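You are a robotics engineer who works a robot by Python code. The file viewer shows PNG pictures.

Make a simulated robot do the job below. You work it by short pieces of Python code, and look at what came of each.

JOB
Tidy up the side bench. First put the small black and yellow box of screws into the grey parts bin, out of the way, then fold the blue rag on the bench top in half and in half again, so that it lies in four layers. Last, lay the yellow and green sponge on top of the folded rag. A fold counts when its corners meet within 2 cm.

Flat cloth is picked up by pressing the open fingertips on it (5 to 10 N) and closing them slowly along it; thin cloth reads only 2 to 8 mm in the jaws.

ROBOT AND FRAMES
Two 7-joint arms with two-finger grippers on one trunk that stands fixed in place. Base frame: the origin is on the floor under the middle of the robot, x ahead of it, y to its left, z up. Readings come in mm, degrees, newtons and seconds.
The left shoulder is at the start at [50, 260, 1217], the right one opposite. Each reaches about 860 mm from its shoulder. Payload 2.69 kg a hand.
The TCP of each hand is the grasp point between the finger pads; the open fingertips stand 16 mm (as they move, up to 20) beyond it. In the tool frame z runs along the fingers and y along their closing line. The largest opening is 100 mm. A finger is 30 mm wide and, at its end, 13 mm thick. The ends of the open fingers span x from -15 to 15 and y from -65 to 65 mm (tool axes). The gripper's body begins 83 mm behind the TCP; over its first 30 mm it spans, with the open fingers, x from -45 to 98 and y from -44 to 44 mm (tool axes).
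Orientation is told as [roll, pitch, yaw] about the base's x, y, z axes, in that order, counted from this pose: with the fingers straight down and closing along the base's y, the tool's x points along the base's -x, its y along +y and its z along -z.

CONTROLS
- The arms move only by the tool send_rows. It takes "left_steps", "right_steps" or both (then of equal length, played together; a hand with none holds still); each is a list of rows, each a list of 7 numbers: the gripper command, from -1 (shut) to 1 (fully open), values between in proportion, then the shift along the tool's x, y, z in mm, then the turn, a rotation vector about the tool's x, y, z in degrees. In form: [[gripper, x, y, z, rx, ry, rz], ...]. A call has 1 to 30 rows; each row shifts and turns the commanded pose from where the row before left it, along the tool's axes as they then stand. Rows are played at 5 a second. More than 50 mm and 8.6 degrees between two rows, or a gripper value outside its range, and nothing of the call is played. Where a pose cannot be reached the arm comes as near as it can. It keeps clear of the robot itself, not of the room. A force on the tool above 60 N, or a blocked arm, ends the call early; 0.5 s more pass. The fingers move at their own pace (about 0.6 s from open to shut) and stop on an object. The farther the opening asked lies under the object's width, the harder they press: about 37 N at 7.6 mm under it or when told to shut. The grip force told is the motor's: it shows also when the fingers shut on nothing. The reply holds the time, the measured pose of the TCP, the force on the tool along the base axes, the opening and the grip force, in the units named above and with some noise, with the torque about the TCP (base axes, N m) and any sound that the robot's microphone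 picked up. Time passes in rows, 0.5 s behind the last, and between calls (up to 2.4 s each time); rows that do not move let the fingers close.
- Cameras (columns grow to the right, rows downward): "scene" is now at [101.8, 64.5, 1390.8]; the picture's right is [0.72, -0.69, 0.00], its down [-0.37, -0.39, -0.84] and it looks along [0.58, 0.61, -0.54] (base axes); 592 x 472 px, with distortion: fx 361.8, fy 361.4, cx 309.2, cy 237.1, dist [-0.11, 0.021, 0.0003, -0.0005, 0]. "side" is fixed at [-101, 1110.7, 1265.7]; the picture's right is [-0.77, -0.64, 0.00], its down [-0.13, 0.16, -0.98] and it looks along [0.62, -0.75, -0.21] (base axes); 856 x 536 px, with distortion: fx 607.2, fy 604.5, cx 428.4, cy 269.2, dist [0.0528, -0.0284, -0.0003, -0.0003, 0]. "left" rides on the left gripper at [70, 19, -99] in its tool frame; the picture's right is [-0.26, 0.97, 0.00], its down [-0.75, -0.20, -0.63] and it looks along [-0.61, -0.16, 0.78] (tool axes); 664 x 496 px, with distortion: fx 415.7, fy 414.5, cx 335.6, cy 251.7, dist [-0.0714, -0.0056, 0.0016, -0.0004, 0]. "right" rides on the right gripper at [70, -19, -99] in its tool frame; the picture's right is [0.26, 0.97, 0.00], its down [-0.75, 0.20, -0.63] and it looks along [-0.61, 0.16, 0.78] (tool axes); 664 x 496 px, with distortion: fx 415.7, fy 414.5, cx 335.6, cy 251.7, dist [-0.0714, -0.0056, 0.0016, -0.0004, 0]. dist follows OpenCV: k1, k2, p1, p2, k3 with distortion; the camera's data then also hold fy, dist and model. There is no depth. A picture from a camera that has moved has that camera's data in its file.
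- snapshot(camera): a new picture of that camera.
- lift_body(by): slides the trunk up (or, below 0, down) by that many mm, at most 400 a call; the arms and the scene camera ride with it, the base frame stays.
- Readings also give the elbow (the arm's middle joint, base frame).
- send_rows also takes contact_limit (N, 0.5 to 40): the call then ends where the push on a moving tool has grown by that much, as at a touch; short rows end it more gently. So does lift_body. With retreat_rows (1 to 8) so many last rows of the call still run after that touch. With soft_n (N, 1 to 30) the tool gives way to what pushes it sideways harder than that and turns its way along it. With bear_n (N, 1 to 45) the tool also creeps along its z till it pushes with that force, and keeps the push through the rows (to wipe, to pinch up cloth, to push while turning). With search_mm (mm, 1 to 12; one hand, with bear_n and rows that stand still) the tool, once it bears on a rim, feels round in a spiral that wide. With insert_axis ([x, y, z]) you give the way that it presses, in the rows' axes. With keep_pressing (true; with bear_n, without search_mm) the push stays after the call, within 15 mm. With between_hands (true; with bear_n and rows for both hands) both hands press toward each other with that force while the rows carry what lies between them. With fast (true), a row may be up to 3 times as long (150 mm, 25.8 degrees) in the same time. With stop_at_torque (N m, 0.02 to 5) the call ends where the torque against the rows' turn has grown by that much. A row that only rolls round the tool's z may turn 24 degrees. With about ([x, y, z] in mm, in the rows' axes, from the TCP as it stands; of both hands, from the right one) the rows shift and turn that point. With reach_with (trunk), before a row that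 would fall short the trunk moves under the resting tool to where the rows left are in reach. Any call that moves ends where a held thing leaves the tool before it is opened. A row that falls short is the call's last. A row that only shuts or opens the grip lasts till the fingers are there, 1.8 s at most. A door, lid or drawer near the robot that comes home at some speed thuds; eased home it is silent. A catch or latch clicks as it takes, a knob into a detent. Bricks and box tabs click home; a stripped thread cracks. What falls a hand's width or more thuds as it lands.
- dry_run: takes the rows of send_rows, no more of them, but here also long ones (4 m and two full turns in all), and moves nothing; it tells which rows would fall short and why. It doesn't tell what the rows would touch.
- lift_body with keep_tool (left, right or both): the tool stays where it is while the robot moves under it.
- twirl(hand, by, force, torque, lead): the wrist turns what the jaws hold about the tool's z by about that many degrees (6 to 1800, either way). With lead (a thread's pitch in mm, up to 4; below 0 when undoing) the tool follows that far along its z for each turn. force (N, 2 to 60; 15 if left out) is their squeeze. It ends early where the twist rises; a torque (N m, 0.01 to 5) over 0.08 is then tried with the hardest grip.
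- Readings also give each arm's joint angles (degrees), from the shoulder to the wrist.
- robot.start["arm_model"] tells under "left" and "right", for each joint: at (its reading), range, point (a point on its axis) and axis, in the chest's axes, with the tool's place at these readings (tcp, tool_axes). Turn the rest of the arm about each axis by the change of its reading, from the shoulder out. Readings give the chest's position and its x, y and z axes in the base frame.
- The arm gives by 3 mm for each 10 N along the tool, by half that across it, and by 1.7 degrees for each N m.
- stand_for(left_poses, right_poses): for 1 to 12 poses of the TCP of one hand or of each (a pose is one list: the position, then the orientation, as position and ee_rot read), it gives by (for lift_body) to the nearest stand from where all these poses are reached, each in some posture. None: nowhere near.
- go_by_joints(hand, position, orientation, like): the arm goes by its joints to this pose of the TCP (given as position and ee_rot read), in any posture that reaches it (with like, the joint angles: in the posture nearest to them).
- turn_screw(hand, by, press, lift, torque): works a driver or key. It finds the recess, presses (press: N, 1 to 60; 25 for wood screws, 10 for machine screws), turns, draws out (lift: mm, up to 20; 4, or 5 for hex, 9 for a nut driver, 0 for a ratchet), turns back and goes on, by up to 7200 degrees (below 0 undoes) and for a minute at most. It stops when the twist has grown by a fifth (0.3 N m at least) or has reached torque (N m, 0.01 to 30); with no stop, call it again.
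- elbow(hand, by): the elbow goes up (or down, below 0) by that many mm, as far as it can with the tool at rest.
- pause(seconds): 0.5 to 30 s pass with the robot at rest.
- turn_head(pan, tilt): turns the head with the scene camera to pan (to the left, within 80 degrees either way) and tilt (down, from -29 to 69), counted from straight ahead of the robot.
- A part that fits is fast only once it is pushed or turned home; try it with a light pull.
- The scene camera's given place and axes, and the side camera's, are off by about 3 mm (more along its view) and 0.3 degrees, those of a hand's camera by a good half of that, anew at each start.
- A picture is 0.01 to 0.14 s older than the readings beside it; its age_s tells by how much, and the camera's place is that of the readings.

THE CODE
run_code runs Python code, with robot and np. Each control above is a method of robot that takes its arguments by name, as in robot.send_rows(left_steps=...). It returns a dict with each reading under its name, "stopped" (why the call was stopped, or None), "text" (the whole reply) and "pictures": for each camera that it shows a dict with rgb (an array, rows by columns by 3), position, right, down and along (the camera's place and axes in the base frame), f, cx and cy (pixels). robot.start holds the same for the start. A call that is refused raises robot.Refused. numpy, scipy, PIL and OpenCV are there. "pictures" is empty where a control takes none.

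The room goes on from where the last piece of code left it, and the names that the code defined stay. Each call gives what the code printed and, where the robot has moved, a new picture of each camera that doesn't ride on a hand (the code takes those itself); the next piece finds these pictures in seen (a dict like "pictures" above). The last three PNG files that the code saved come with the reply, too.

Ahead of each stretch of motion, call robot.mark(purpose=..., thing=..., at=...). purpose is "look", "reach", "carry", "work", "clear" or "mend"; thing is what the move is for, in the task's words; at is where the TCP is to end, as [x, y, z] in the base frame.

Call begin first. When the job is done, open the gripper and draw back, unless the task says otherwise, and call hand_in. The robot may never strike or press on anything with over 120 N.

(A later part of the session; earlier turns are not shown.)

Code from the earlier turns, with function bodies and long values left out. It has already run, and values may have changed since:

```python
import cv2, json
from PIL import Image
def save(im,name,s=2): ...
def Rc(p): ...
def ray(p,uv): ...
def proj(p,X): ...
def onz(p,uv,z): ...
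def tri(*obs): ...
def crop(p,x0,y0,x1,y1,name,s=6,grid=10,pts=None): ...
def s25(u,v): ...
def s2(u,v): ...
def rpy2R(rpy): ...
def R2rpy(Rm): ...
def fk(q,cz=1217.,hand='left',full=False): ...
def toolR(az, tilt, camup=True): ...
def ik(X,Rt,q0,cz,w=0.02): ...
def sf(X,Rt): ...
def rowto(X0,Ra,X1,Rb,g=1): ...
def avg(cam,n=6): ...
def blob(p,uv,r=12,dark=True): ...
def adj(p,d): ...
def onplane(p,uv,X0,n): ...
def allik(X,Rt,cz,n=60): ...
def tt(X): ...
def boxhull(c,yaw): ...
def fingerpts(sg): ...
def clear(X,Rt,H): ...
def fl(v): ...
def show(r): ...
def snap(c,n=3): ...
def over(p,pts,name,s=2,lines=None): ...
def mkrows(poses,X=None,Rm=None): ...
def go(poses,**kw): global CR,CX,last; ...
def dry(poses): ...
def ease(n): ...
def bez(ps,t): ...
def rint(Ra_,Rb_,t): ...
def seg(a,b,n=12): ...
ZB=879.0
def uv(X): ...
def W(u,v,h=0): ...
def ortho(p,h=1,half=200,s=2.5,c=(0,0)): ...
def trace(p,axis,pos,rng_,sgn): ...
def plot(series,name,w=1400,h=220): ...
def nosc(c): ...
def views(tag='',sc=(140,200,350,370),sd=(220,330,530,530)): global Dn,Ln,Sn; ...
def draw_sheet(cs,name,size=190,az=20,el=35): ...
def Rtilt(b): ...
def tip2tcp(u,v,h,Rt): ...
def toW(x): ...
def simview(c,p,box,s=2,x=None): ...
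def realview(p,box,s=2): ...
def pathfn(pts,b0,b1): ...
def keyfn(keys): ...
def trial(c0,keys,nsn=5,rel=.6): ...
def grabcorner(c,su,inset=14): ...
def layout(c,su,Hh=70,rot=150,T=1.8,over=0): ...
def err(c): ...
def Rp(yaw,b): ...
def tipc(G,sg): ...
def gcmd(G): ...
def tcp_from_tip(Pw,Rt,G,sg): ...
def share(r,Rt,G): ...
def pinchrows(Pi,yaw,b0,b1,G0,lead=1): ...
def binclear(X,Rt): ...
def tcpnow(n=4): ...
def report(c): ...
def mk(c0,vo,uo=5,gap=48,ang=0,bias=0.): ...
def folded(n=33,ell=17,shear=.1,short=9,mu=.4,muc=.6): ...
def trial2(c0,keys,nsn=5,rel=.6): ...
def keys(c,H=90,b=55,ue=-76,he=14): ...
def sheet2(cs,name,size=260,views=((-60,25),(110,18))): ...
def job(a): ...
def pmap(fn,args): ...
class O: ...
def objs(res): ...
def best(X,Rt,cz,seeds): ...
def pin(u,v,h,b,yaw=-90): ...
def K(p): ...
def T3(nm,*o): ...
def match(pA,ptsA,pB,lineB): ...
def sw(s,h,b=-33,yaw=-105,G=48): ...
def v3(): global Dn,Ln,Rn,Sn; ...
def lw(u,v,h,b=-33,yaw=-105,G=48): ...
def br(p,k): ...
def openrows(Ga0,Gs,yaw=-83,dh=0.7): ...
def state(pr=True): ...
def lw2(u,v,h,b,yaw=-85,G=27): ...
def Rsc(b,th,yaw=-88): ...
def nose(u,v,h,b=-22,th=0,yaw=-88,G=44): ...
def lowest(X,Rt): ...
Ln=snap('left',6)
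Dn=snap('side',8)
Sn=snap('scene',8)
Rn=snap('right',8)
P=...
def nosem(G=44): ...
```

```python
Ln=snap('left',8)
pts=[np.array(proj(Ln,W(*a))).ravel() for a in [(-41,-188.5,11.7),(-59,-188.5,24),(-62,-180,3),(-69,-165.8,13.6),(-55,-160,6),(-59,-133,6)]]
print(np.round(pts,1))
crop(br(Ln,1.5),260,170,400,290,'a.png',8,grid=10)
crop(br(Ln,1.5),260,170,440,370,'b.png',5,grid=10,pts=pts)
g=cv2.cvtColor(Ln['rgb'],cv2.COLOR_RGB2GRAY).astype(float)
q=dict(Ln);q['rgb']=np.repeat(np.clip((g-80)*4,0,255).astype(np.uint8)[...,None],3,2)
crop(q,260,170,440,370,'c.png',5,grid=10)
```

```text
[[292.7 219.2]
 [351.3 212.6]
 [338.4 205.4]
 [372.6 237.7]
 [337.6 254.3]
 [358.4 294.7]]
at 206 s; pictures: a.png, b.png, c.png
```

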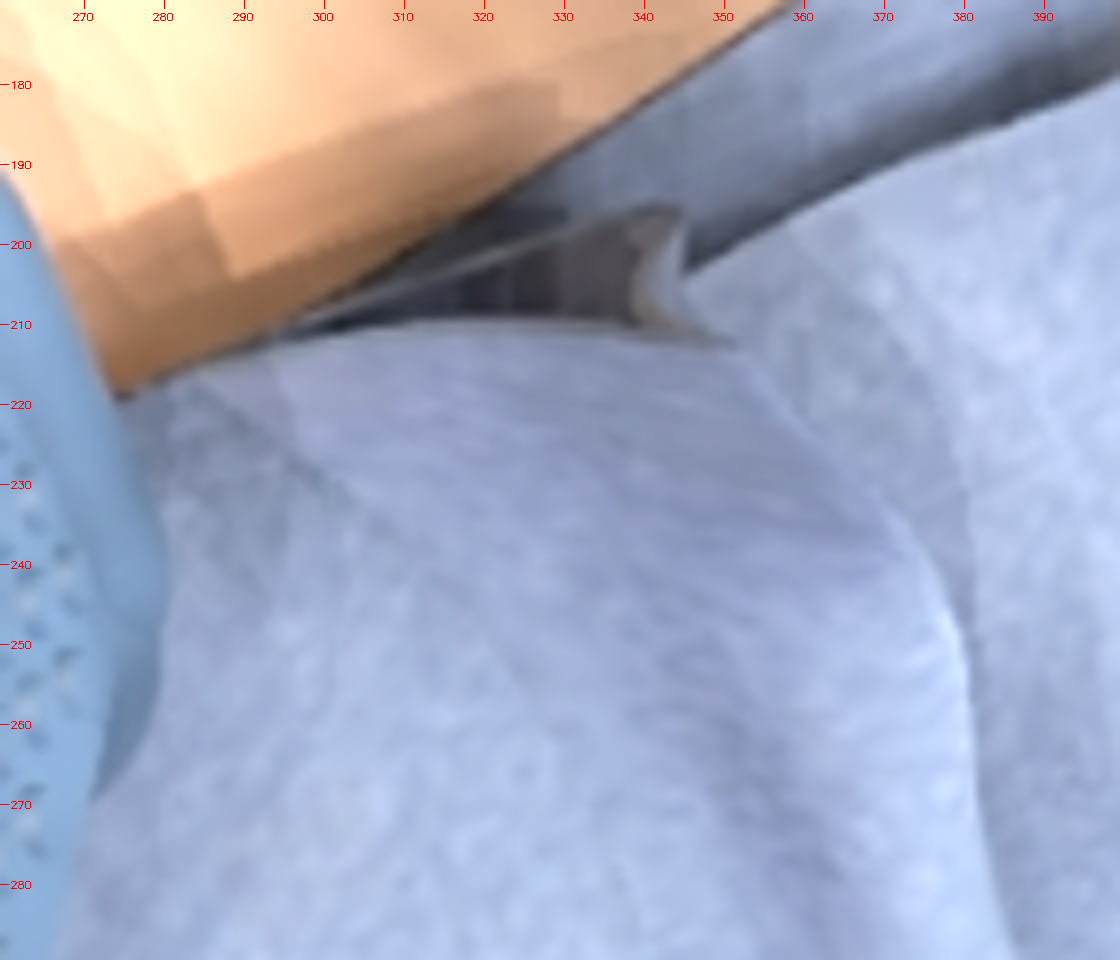

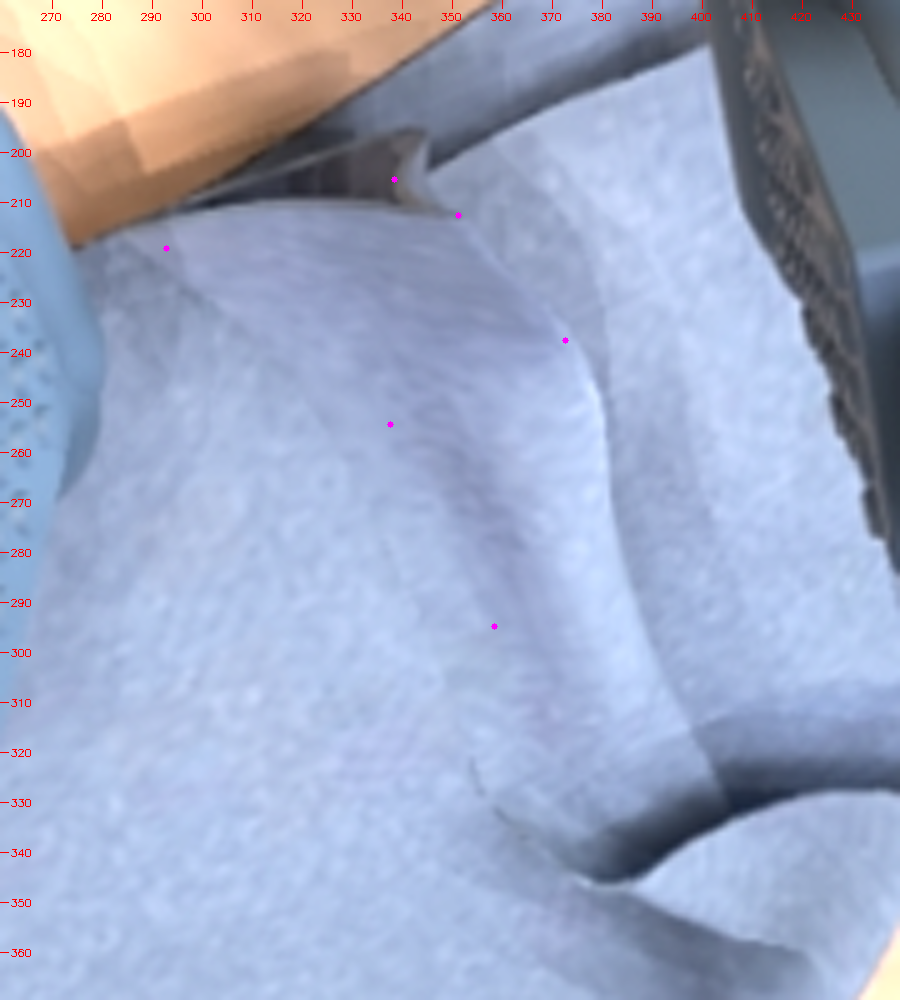

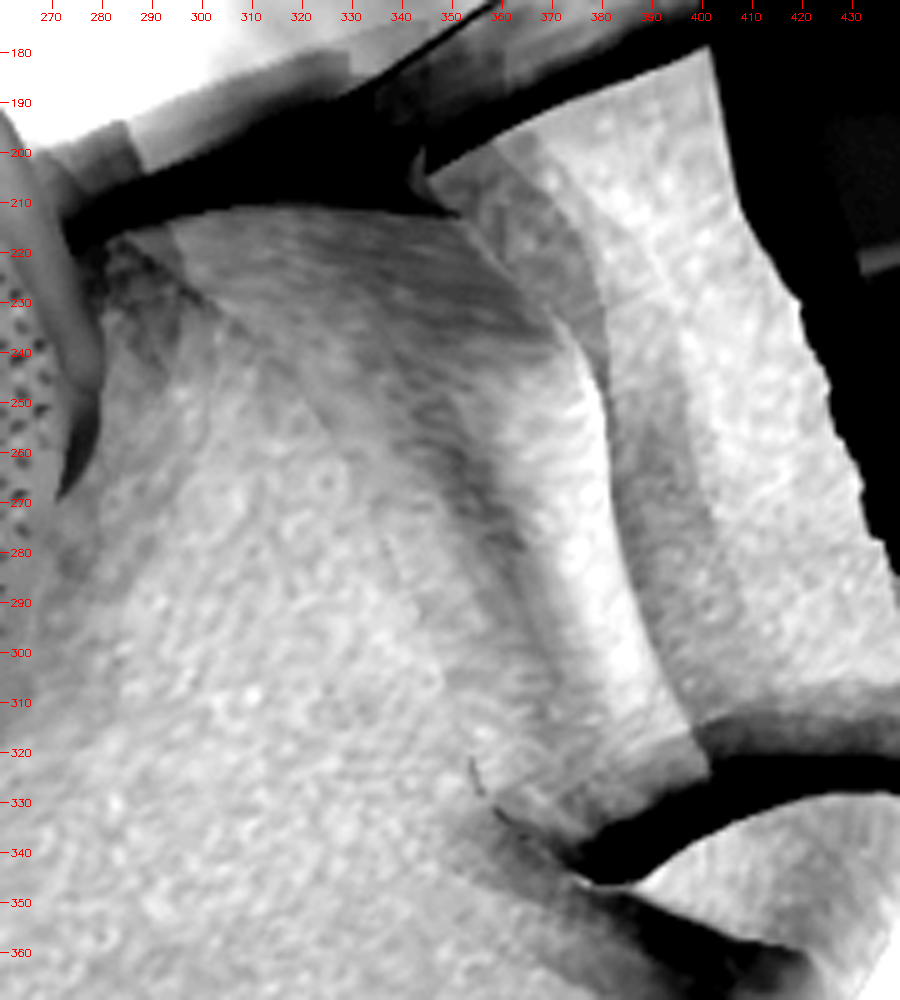

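```python
Dn=snap('side',8)
T3('corner',(Dn,(454.3,381.0)),(Ln,(282.5,216)))
T3('ridge',(Dn,(466.2,375.8)),(Ln,(352,212.7)))
print(np.round(proj(Dn,W(*nosem())),1), np.round(proj(Ln,W(*nosem())),1))
for px in [(302,231),(325,255),(340,278),(348,300),(354,322)]:
    print(px,[np.round(uv(onz(Ln,px,ZB+h)),1) for h in (5,9)])
for px in [(344,195),(320,203),(297,210)]:
    print('L4 edge',px,[np.round(uv(onz(Ln,px,ZB+h)),1) for h in (2,5)])
crop(br(Dn,1.3),430,360,480,405,'b.png',20,grid=5,pts=[np.array(proj(Dn,W(*nosem()))).ravel()])
```

```text
corner [ -38.3 -191.4   11.4] [0.4, 0.4]
ridge [ -59.1 -188.3   24.1] [0.1, 0.1]
[[446.2 375.8]] [[260.8 245.7]]
(302, 231) [array([ -44.1, -177.7,    5. ]), array([ -43.3, -180.3,    9. ])]
(325, 255) [array([ -50. , -161.9,    5. ]), array([ -49., -165.,    9.])]
(340, 278) [array([ -53.2, -146.5,    5. ]), array([ -52.2, -150.1,    9. ])]
(348, 300) [array([ -53.8, -132.1,    5. ]), array([ -52.7, -136.1,    9. ])]
(354, 322) [array([ -53.4, -116.8,    5. ]), array([ -52.4, -121.3,    9. ])]
L4 edge (344, 195) [array([ -65.8, -182.7,    2. ]), array([ -64.7, -184.6,    5. ])]
L4 edge (320, 203) [array([ -55.2, -184. ,    2. ]), array([ -54.4, -185.8,    5. ])]
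L4 edge (297, 210) [array([ -45.6, -185.5,    2. ]), array([ -45. , -187.3,    5. ])]
at 206 s; pictures: b.png
```

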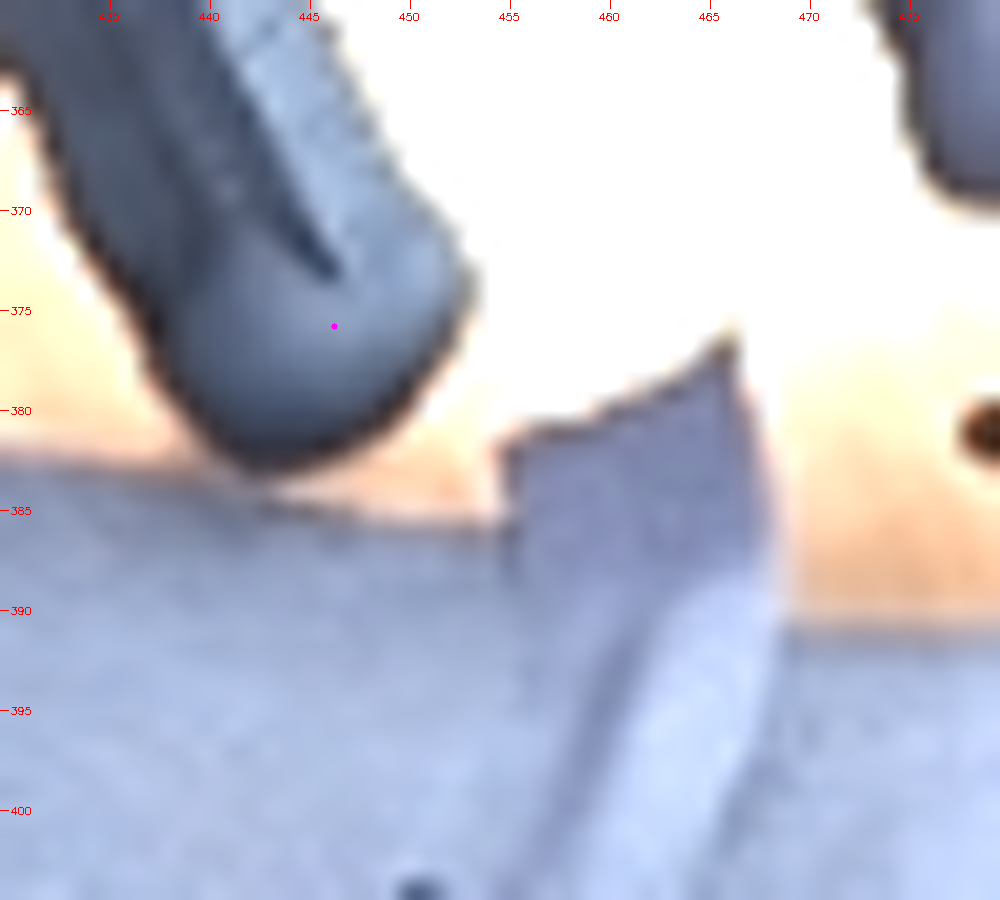

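```python
P=[nose(u,v,h,-26,0,-88) for u,v,h in [(-25,-191.5,14.5),(-25,-192,12),(-26,-192,10.5),(-26.5,-192,10.2)]]
robot.mark(purpose='mend',thing='blue rag',at=[float(a) for a in P[-1][1]])
go(P,contact_limit=3);print(nosem())
def v4(k=1.5):
    global Ln,Dn,Sn,Rn
    Ln=snap('left',4);Dn=snap('side',6);Sn=snap('scene',4);Rn=snap('right',4)
    crop(br(Ln,k),200,130,460,370,'a.png',4,grid=10);crop(br(Dn,1.3),430,355,505,410,'b.png',14,grid=5)
    Image.fromarray(ortho(br(Sn,1.3),5,90,5,(-45,-125))).save('c.png')
v4()
```

```text
stopped None; time 207.4; left_position [435.1, 378.0, 912.9]; left_ee_rot [26.0, -0.4, 112.2]; left_wrist_force [-0.4, 0.9, -0.2]; left_ft_torque [0.03, 0.01, -0.03]; left_finger_gap 43.6; left_gripper_force 0.1; left_joint angles [89.8, 57.7, -110.2, 84.8, -69.1, 87.7, -44.7]; left_elbow [244.4, 528.2, 1209.0]; chest position [0.0, -0.9, 1215.1]; ["left joints allow a turn about the tool's z of: [130.0, -220.0]"]
[ -27.3 -190.6   10. ]
at 207 s; pictures: scene, side, a.png, b.png, c.png
```

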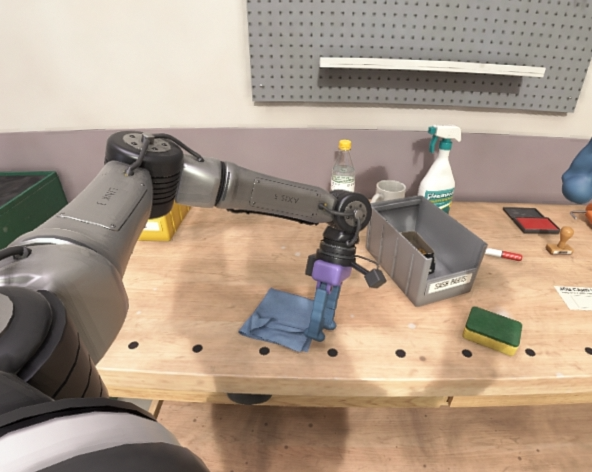

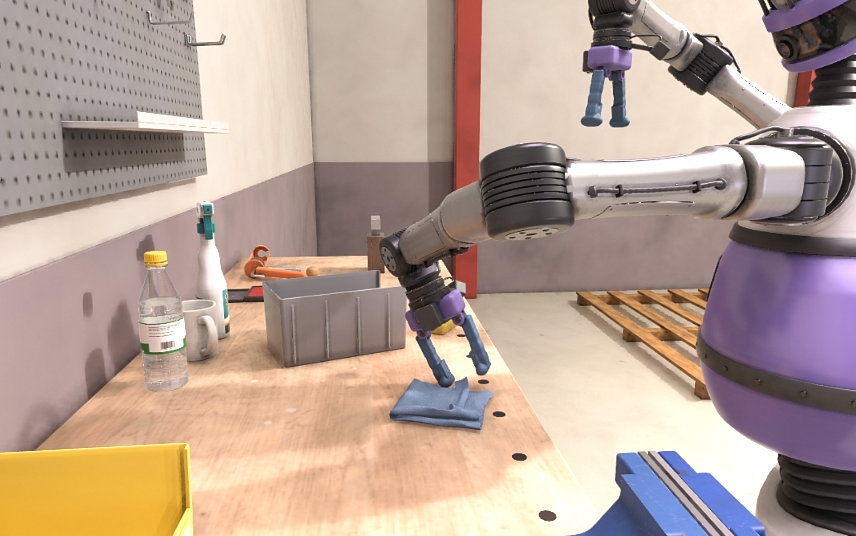

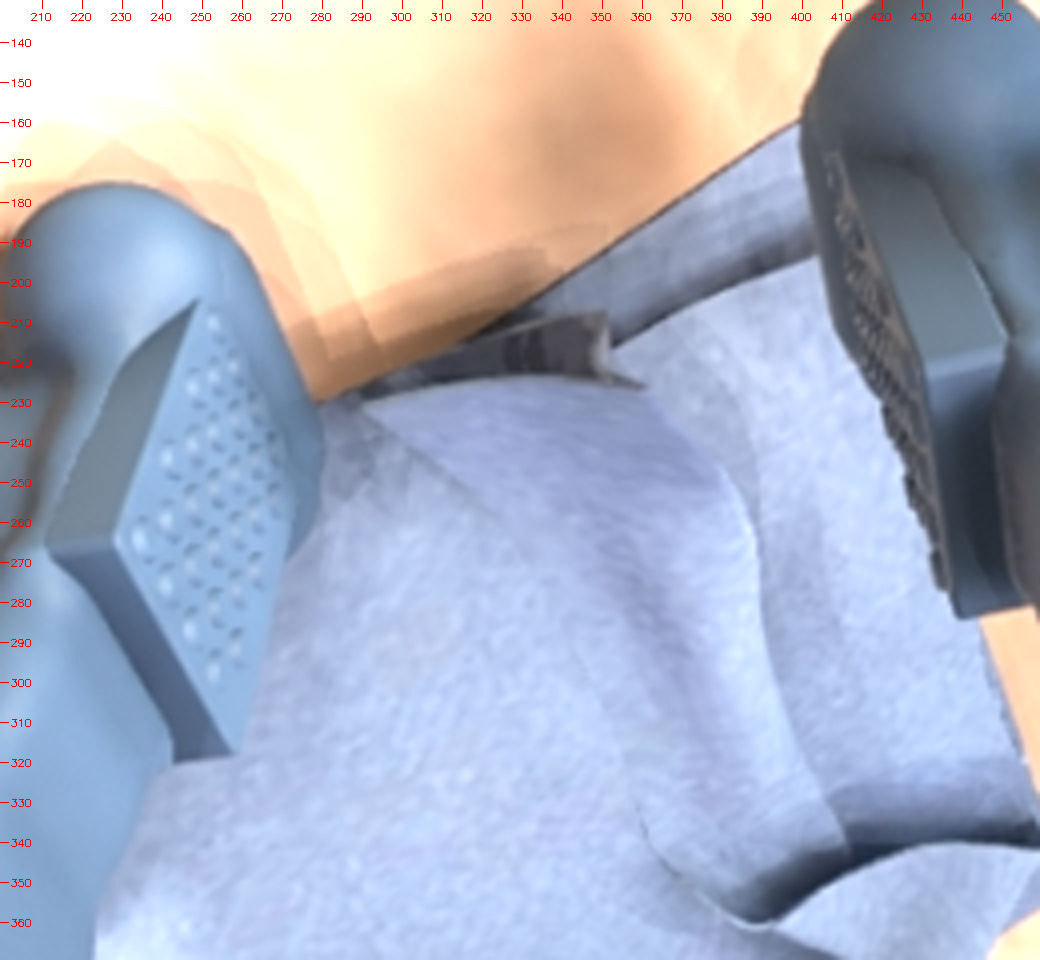

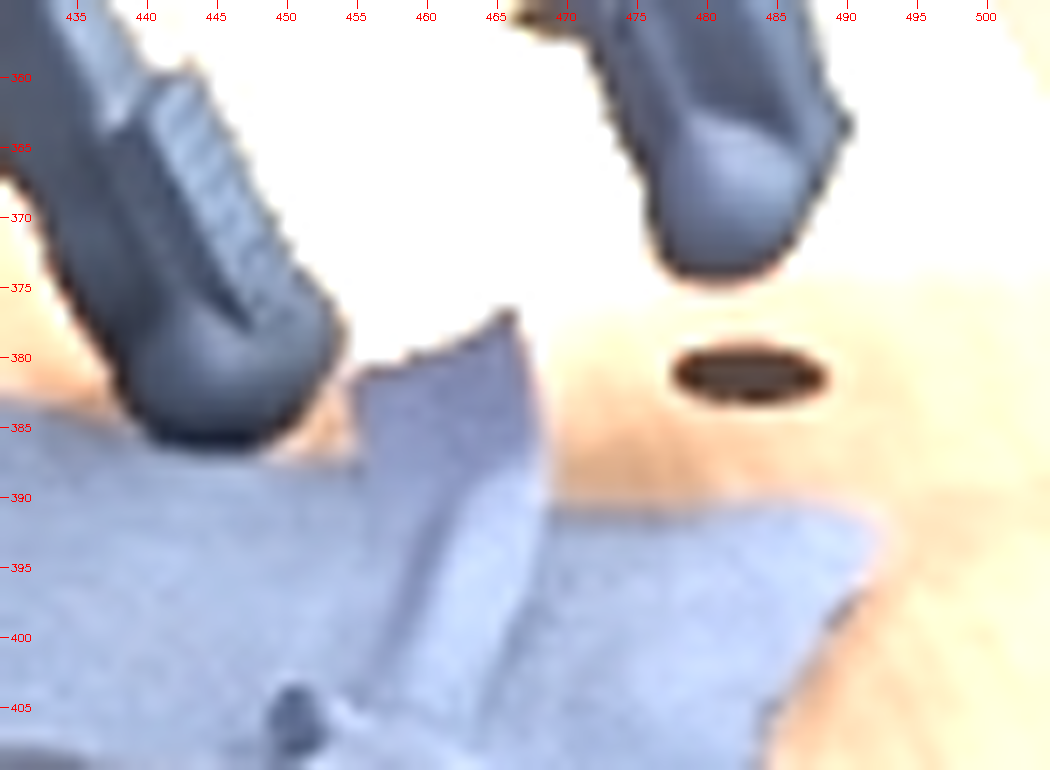

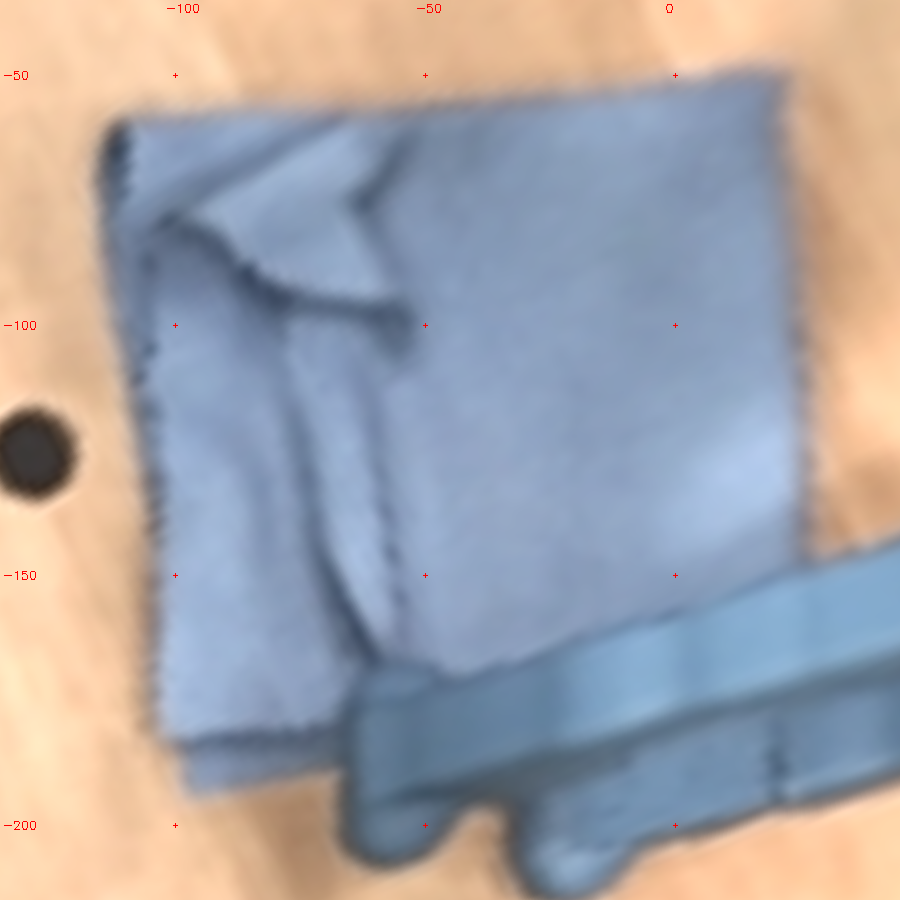

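```python
P=[nose(u,v,h,-26,0,-88) for u,v,h in [(-28.5,-191.5,10.6),(-31,-191,11),(-33.5,-190.7,11.8),(-36.5,-190.4,13.2),(-39.5,-190.2,14.8),(-42.5,-190,16.4),(-45,-190,17.6)]]
robot.mark(purpose='mend',thing='blue rag',at=[float(a) for a in P[-1][1]])
go(P);print(nosem());v4()
```

```text
stopped None; time 209.2; left_position [418.7, 373.1, 920.1]; left_ee_rot [25.9, -0.2, 112.3]; left_wrist_force [1.0, 0.8, -0.4]; left_ft_torque [-0.04, 0.01, 0.0]; left_finger_gap 43.6; left_gripper_force 0.1; left_joint angles [91.4, 60.1, -111.3, 89.9, -69.3, 87.0, -42.2]; left_elbow [232.4, 537.7, 1215.0]; chest position [1.0, -0.4, 1217.6]; ["left joints allow a turn about the tool's z of: [130.0, -220.0]"]
[ -44.3 -189.5   17.3]
at 209 s; pictures: scene, side, a.png, b.png, c.png
```

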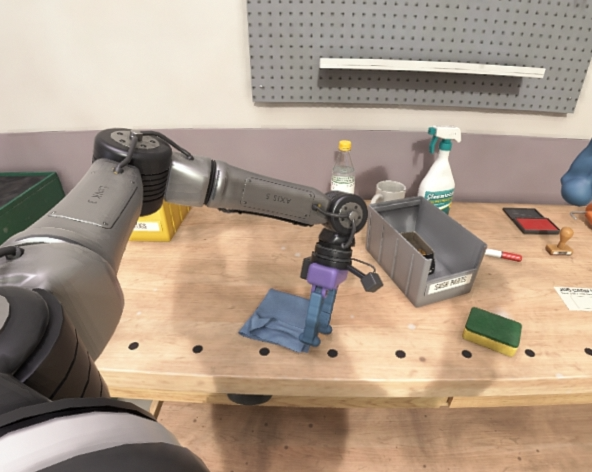

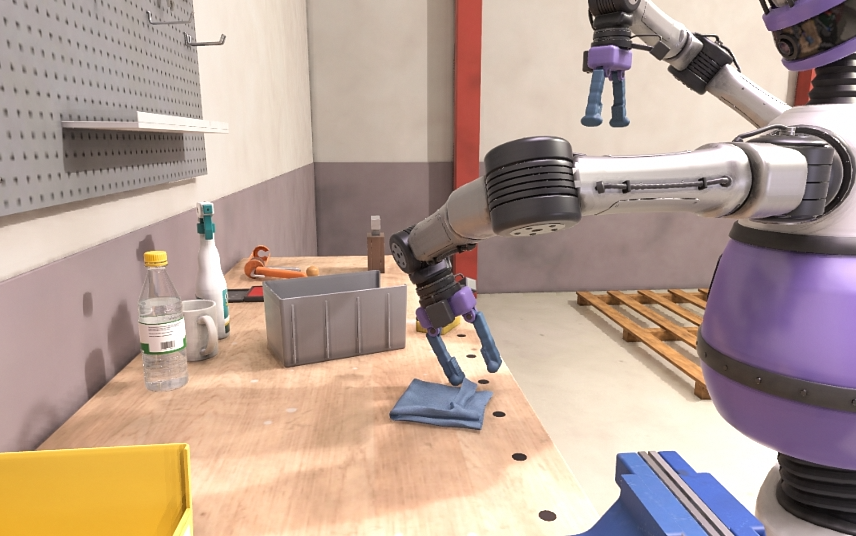

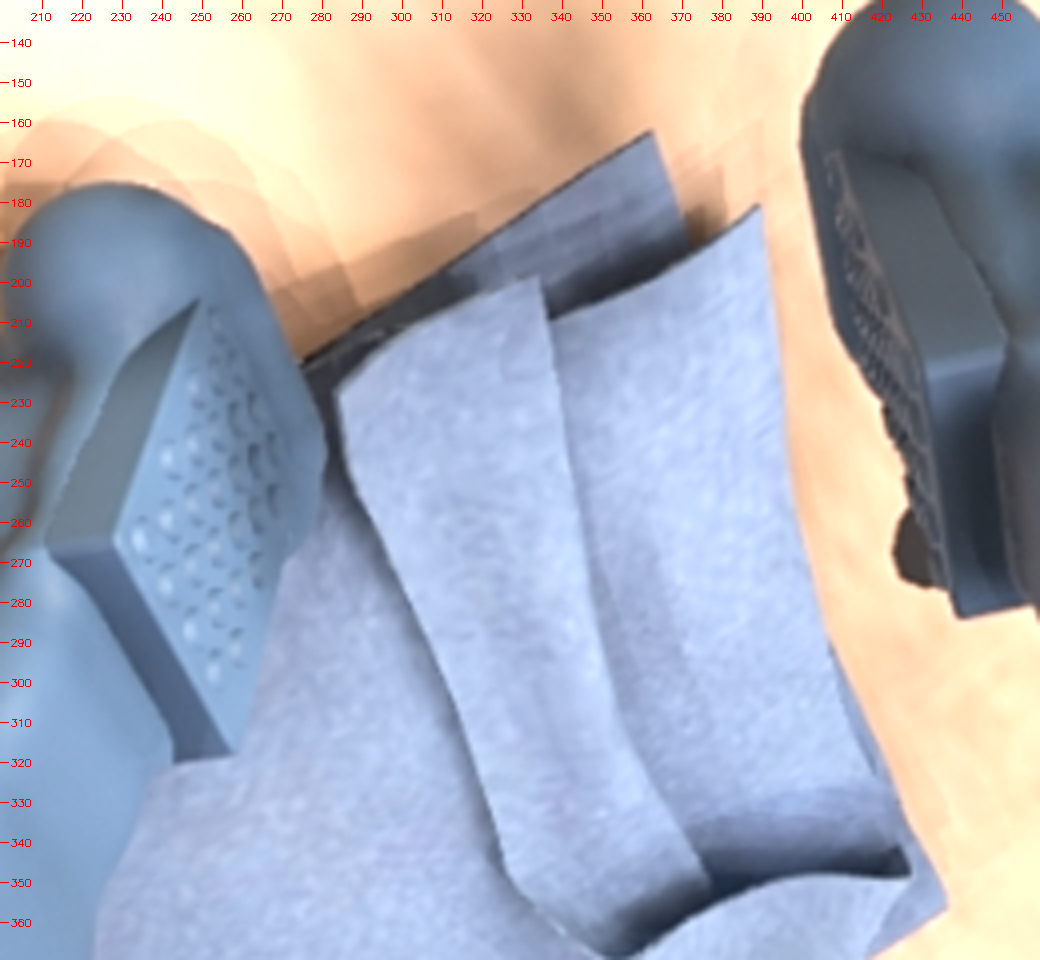

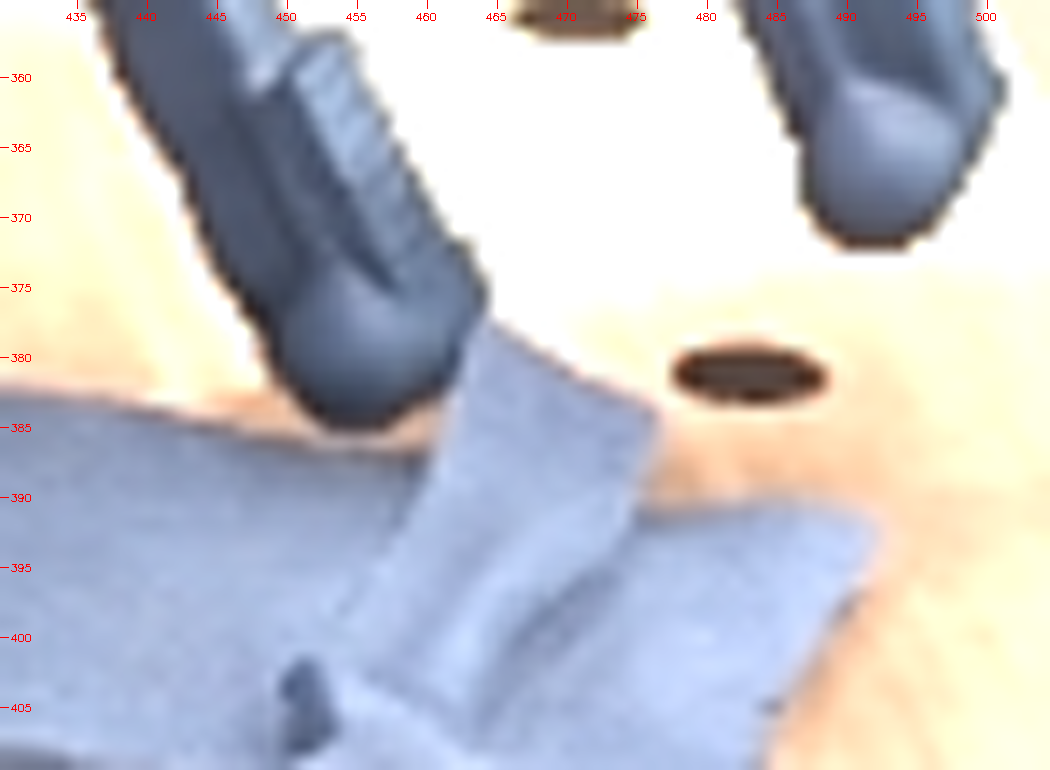

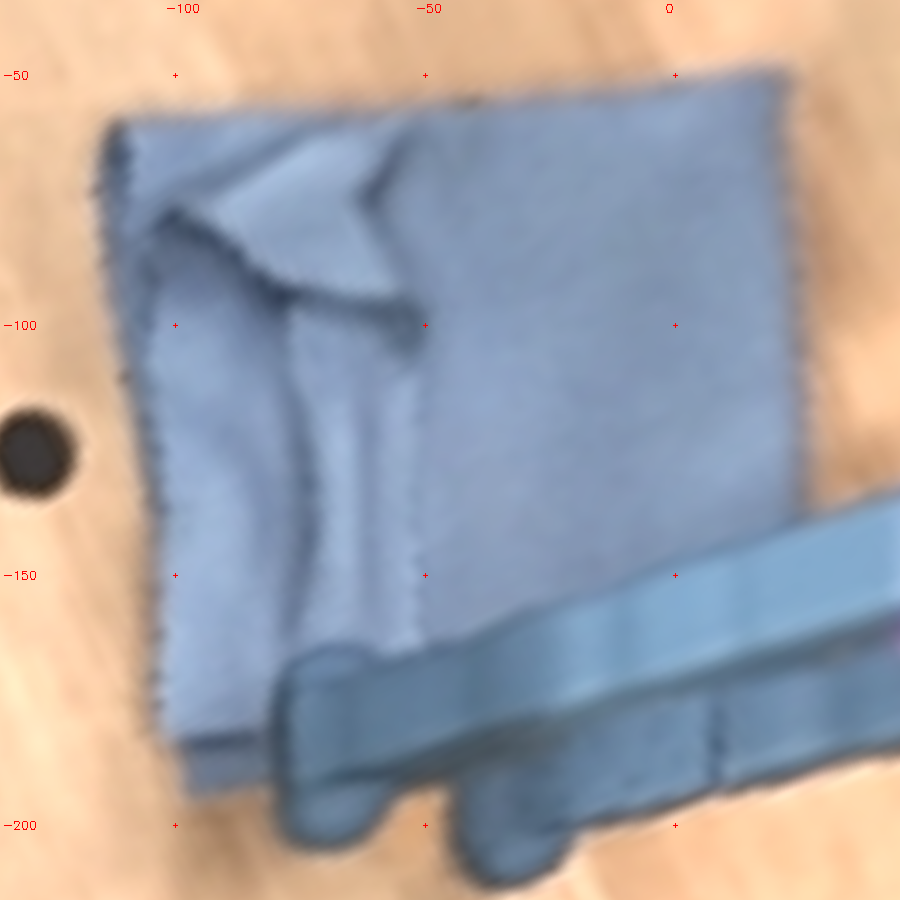

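```python
T3('corner',(Dn,(464.3,376.7)),(Ln,(283.5,227)))
T3('ridge',(Dn,(477,384)),(Ln,(333.5,198)))
def edge_tri(dpts,lpoly,A=None,B=None):
    A=A or Dn;B=B or Ln
    lp=np.array(lpoly,float);t=np.linspace(0,len(lp)-1,200);L=np.c_[np.interp(t,range(len(lp)),lp[:,0]),np.interp(t,range(len(lp)),lp[:,1])]
    for d in dpts:
        best=None
        for l in L:
            X,e=tri((A,d),(B,tuple(l)));s=sum(e)
            if best is None or s<best[0]: best=(s,X)
        print(d,np.round(uv(best[1]),1),round(best[0],1))
edge_tri([(462,383),(460,389.5),(457,395),(453.5,399)],[(283.5,227),(286,245),(295,265),(306,289),(316,313),(322,334),(326,347),(340,362),(353,370)])
edge_tri([(475,391),(470,397),(465,402)],[(333.5,198),(339,222),(344,255),(349,290),(356,315),(368,335),(378,352)])
T3('Ftop',(Dn,(492.6,392.3)),(Ln,(389.5,180.5)))
```

```text
corner [ -53.3 -194.2   19.6] [0.9, 0.9]
ridge [ -75.2 -191.2   11.4] [0.6, 0.6]
(462, 383) [ -52.9 -186.2   12.1] 0.0
(460, 389.5) [ -53.  -174.8    5.8] 0.0
(457, 395) [ -54.  -154.9    5.2] 0.0
(453.5, 399) [ -54.1 -135.9    6.7] 0.0
(475, 391) [ -76.1 -177.9    5.4] 0.0
(470, 397) [ -74.2 -155.8    4.5] 0.2
(465, 402) [ -72.1 -135.1    4.9] 0.0
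Ftop [-102.1 -183.5    4.5] [0.4, 0.4]
at 209 s; pictures: none, as the robot has not moved
```

```python
Sn=snap('scene',10);Rn=snap('right',10)
crop(br(Sn,1.4),240,300,325,360,'a.png',13,grid=5)
crop(br(Rn,1.4),560,80,664,170,'b.png',10,grid=5)
```

```text
at 209 s; pictures: a.png, b.png
```

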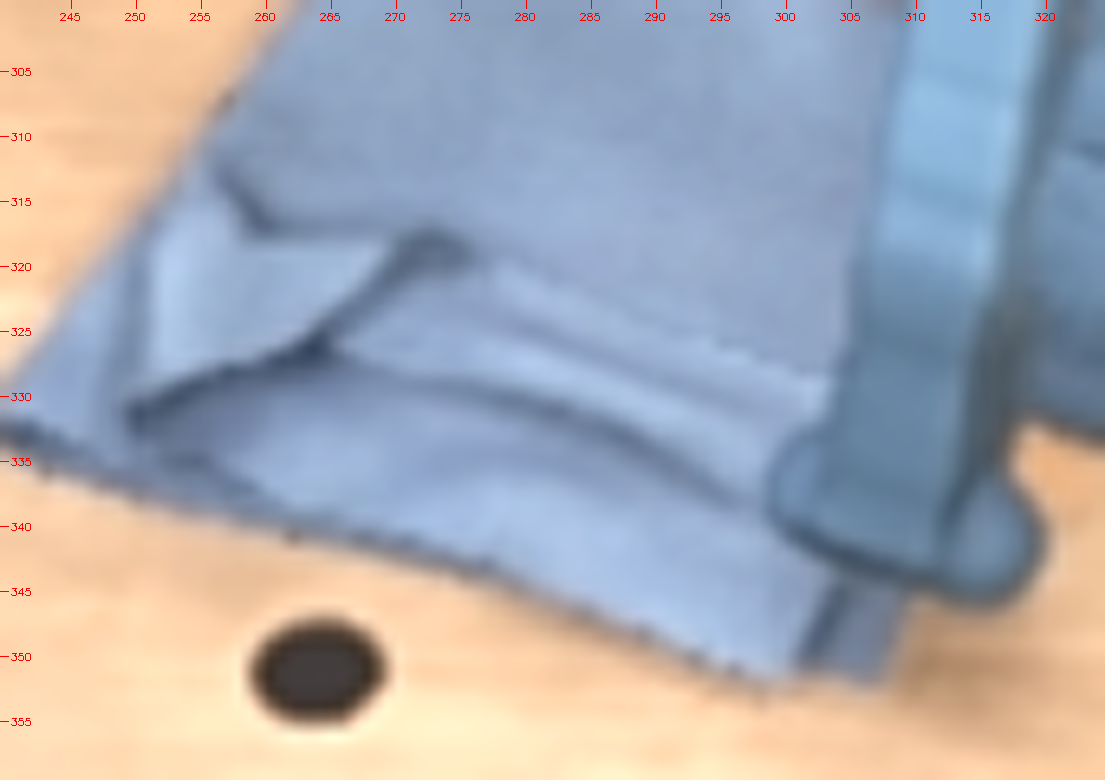

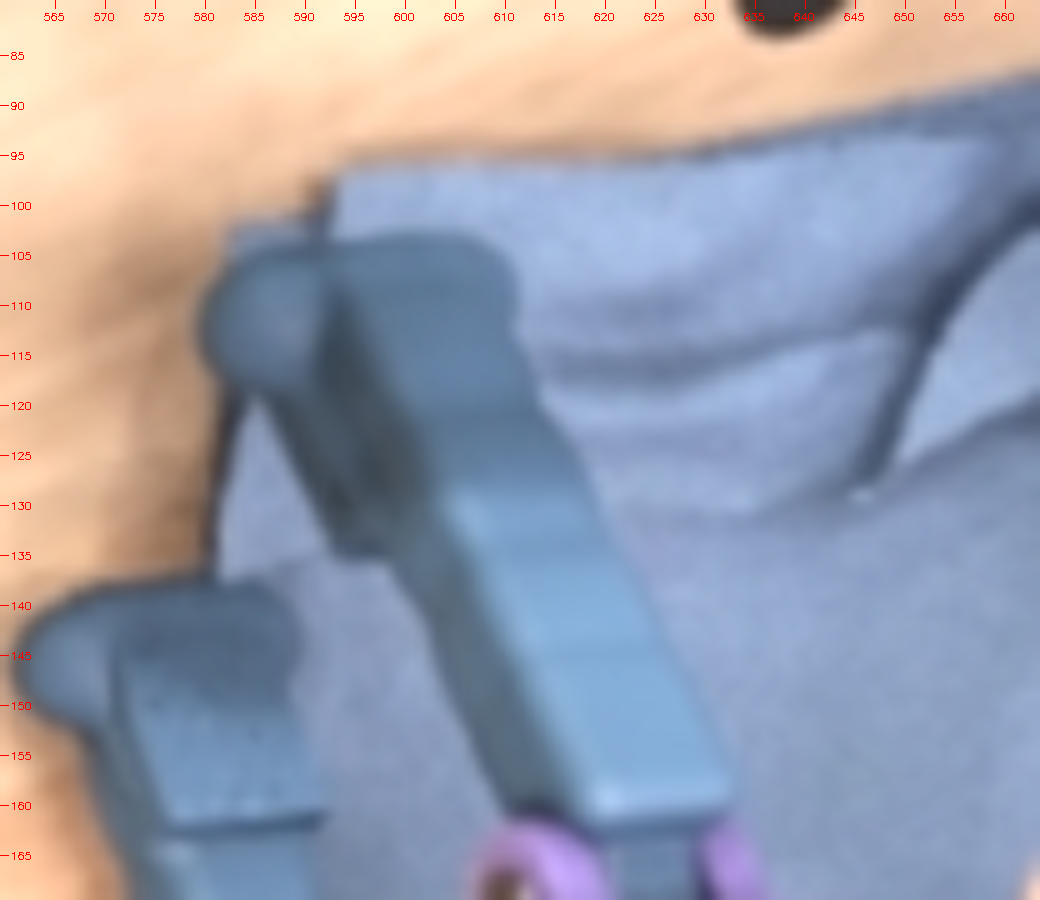

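```python
FE=[(283.5,227),(286,245),(295,265),(306,289),(316,313),(322,334),(326,347),(340,362),(353,370)]
edge_tri([(302,328.3),(295,325.8),(288,323.3),(281,320.3),(276.5,318.5)],FE,Sn,Ln)
edge_tri([(585,136.5),(592,135.3),(624,131.5),(634,131)],FE,Rn,Ln)
edge_tri([(296,338.5),(288,333.5),(280,330.5),(270,328.5)],[(333.5,198),(339,222),(344,255),(349,290),(356,315),(368,335),(378,352)],Sn,Ln)
```

```text
(302, 328.3) [ -53.4 -162.5    8.1] 0.0
(295, 325.8) [ -53.8 -148.1    8.3] 0.2
(288, 323.3) [ -53.6 -133.1    7.9] 0.2
(281, 320.3) [ -52.7 -117.4    8. ] 0.0
(276.5, 318.5) [ -55.  -109.    10.9] 0.2
(585, 136.5) [ -51.8 -185.1   15.3] 0.0
(592, 135.3) [ -52.2 -174.7   13.7] 0.0
(624, 131.5) [ -53.  -127.4    9.3] 0.0
(634, 131) [ -53.7 -114.2   10.7] 0.2
(296, 338.5) [ -75.7 -161.5    2.2] 0.0
(288, 333.5) [ -73.  -143.5    4. ] 0.0
(280, 330.5) [ -72.5 -126.3    3.3] 0.0
(270, 328.5) [ -75.3 -106.2    1.7] 0.0
at 209 s; pictures: none, as the robot has not moved
```

```python
P=[nose(u,v,h,-26,0,-88) for u,v,h in [(-47.5,-190,19),(-50.5,-190,20.6),(-54,-190,22.2),(-57.5,-190,23.4),(-61,-190,24.2),(-64,-190,24.5)]]
robot.mark(purpose='mend',thing='blue rag',at=[float(a) for a in P[-1][1]])
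go(P);print(nosem());v4();crop(br(Rn,1.4),560,80,664,170,'c.png',10,grid=5)
```

```text
stopped None; time 210.6; left_position [400.6, 365.5, 927.5]; left_ee_rot [25.9, -0.2, 112.3]; left_wrist_force [-0.9, 0.2, -0.1]; left_ft_torque [-0.01, -0.01, 0.0]; left_finger_gap 43.6; left_gripper_force 0.1; left_joint angles [92.3, 62.7, -111.0, 95.2, -70.0, 87.0, -39.2]; left_elbow [218.3, 544.2, 1216.6]; chest position [0.9, -0.4, 1217.6]; ["left joints allow a turn about the tool's z of: [130.0, -220.0]"]
[ -64.  -190.3   24.7]
at 211 s; pictures: scene, side, a.png, b.png, c.png
```

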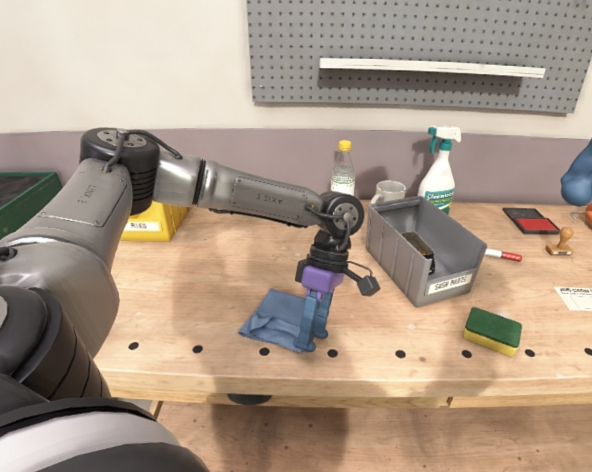

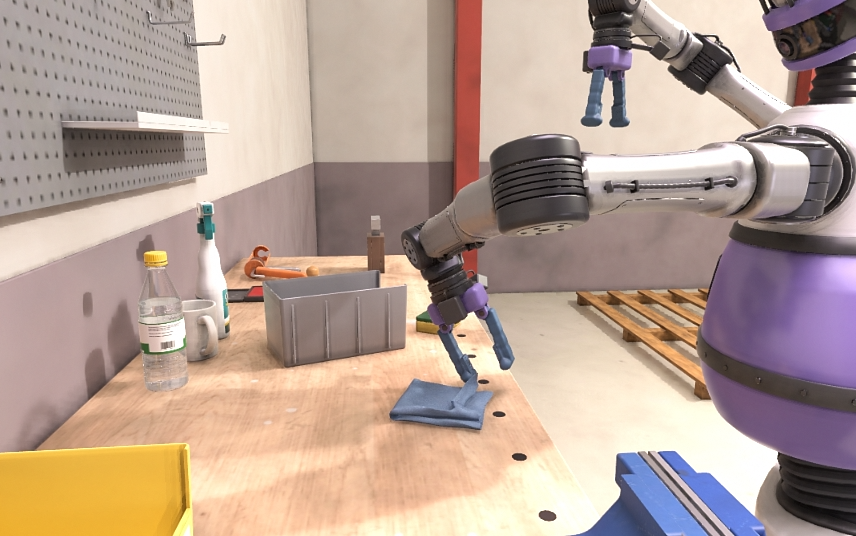

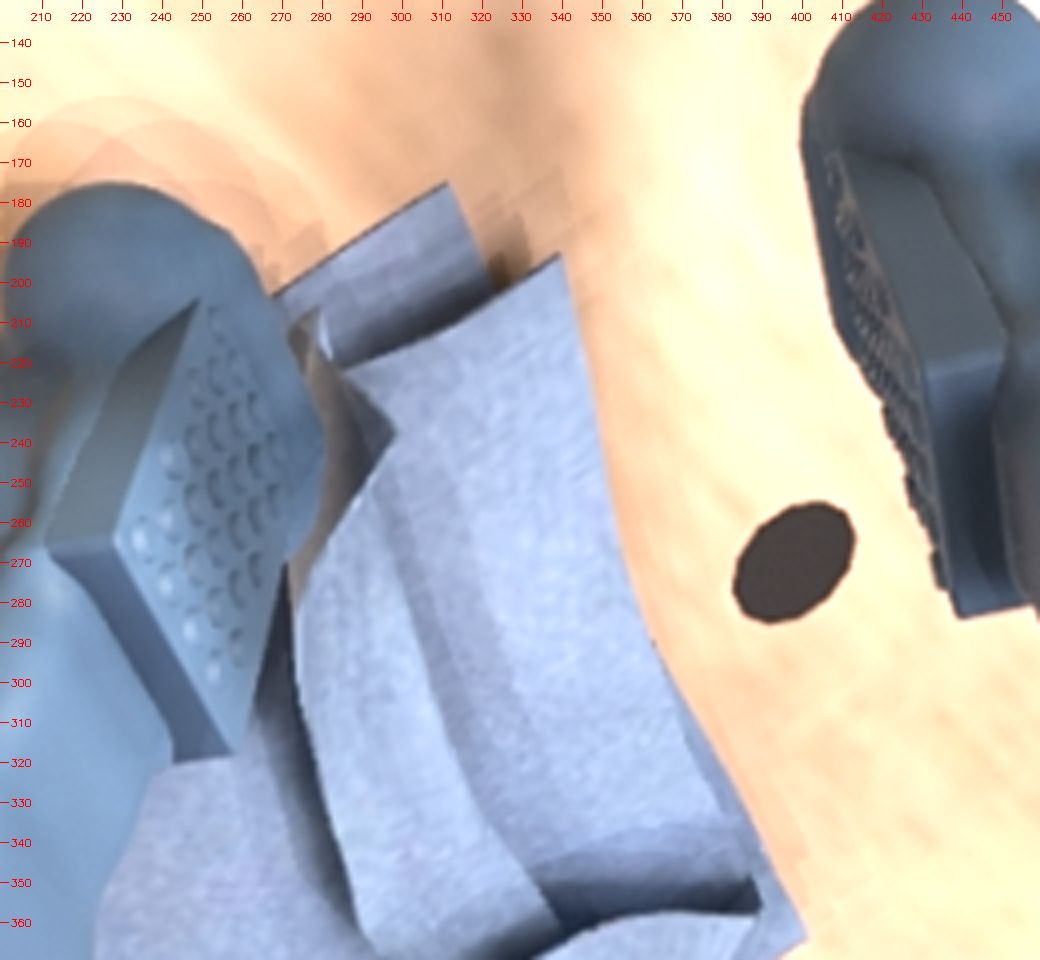

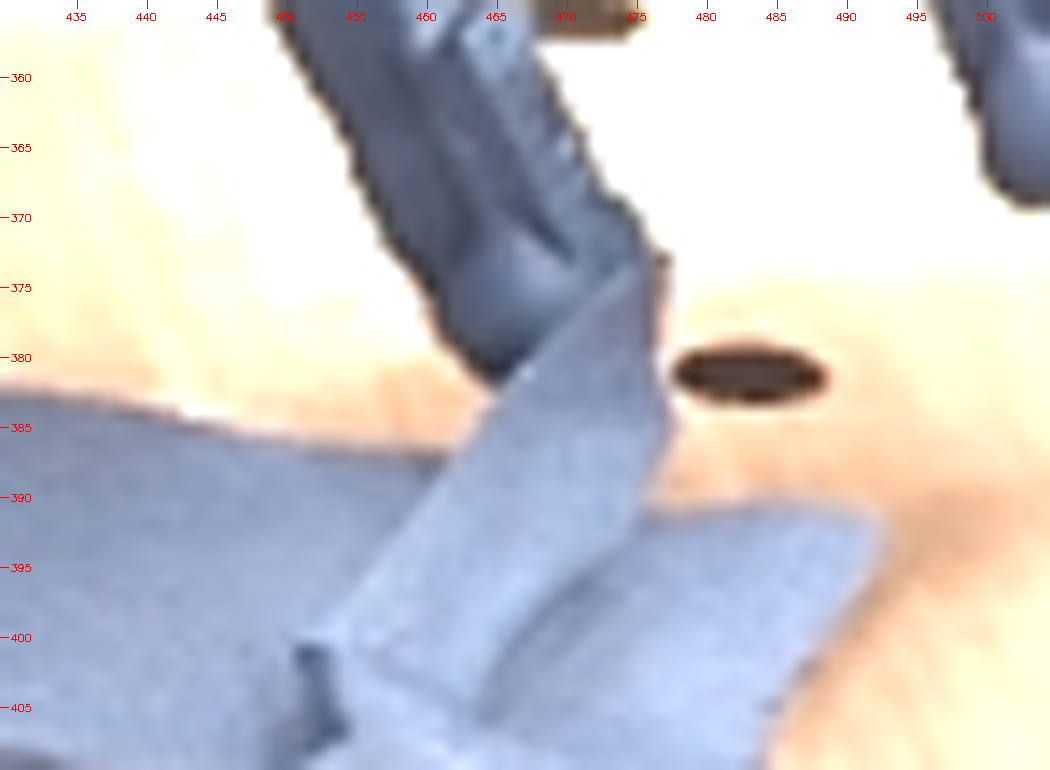

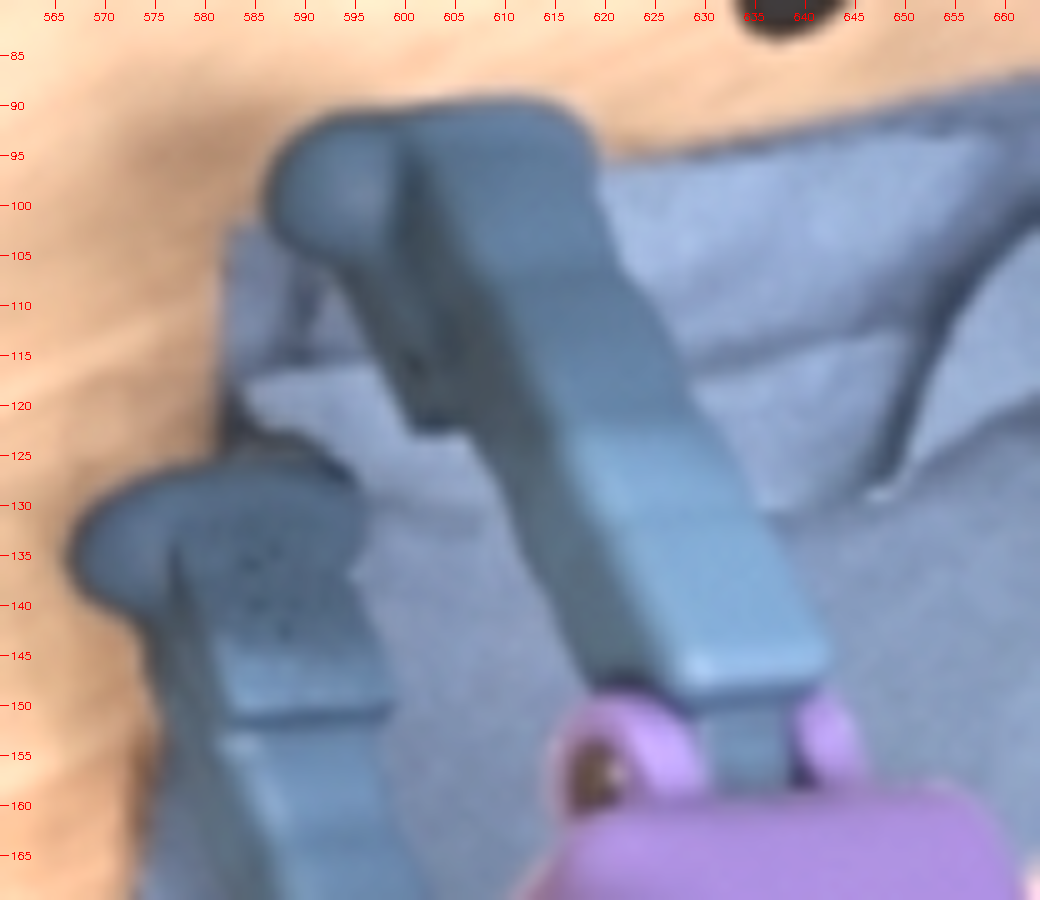

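```python
T3('corner',(Dn,(477,372)),(Ln,(299,238)))
T3('ridge',(Dn,(477.7,385)),(Ln,(279,206)))
FE=[(299,238),(289,256),(278,272),(273,285),(275,305),(280,330),(287,355),(293,369)]
edge_tri([(590,124.5),(595,128),(600,129.5),(606,130.5),(638,131)],FE,Rn,Ln)
crop(br(Sn,1.4),240,300,325,360,'a.png',13,grid=5)
crop(br(Ln,1.5),230,280,420,440,'b.png',6,grid=10)
```

```text
corner [ -75.2 -191.2   31.4] [0.3, 0.3]
ridge [ -76.2 -193.     9.2] [0.3, 0.3]
(590, 124.5) [ -75.2 -190.9   30. ] 1.2
(595, 128) [ -68.7 -181.6   26.7] 0.0
(600, 129.5) [ -62.4 -168.9   18.6] 0.0
(606, 130.5) [ -59.6 -158.9   16.8] 0.0
(638, 131) [ -53.8 -108.7   10.9] 0.6
at 211 s; pictures: a.png, b.png
```

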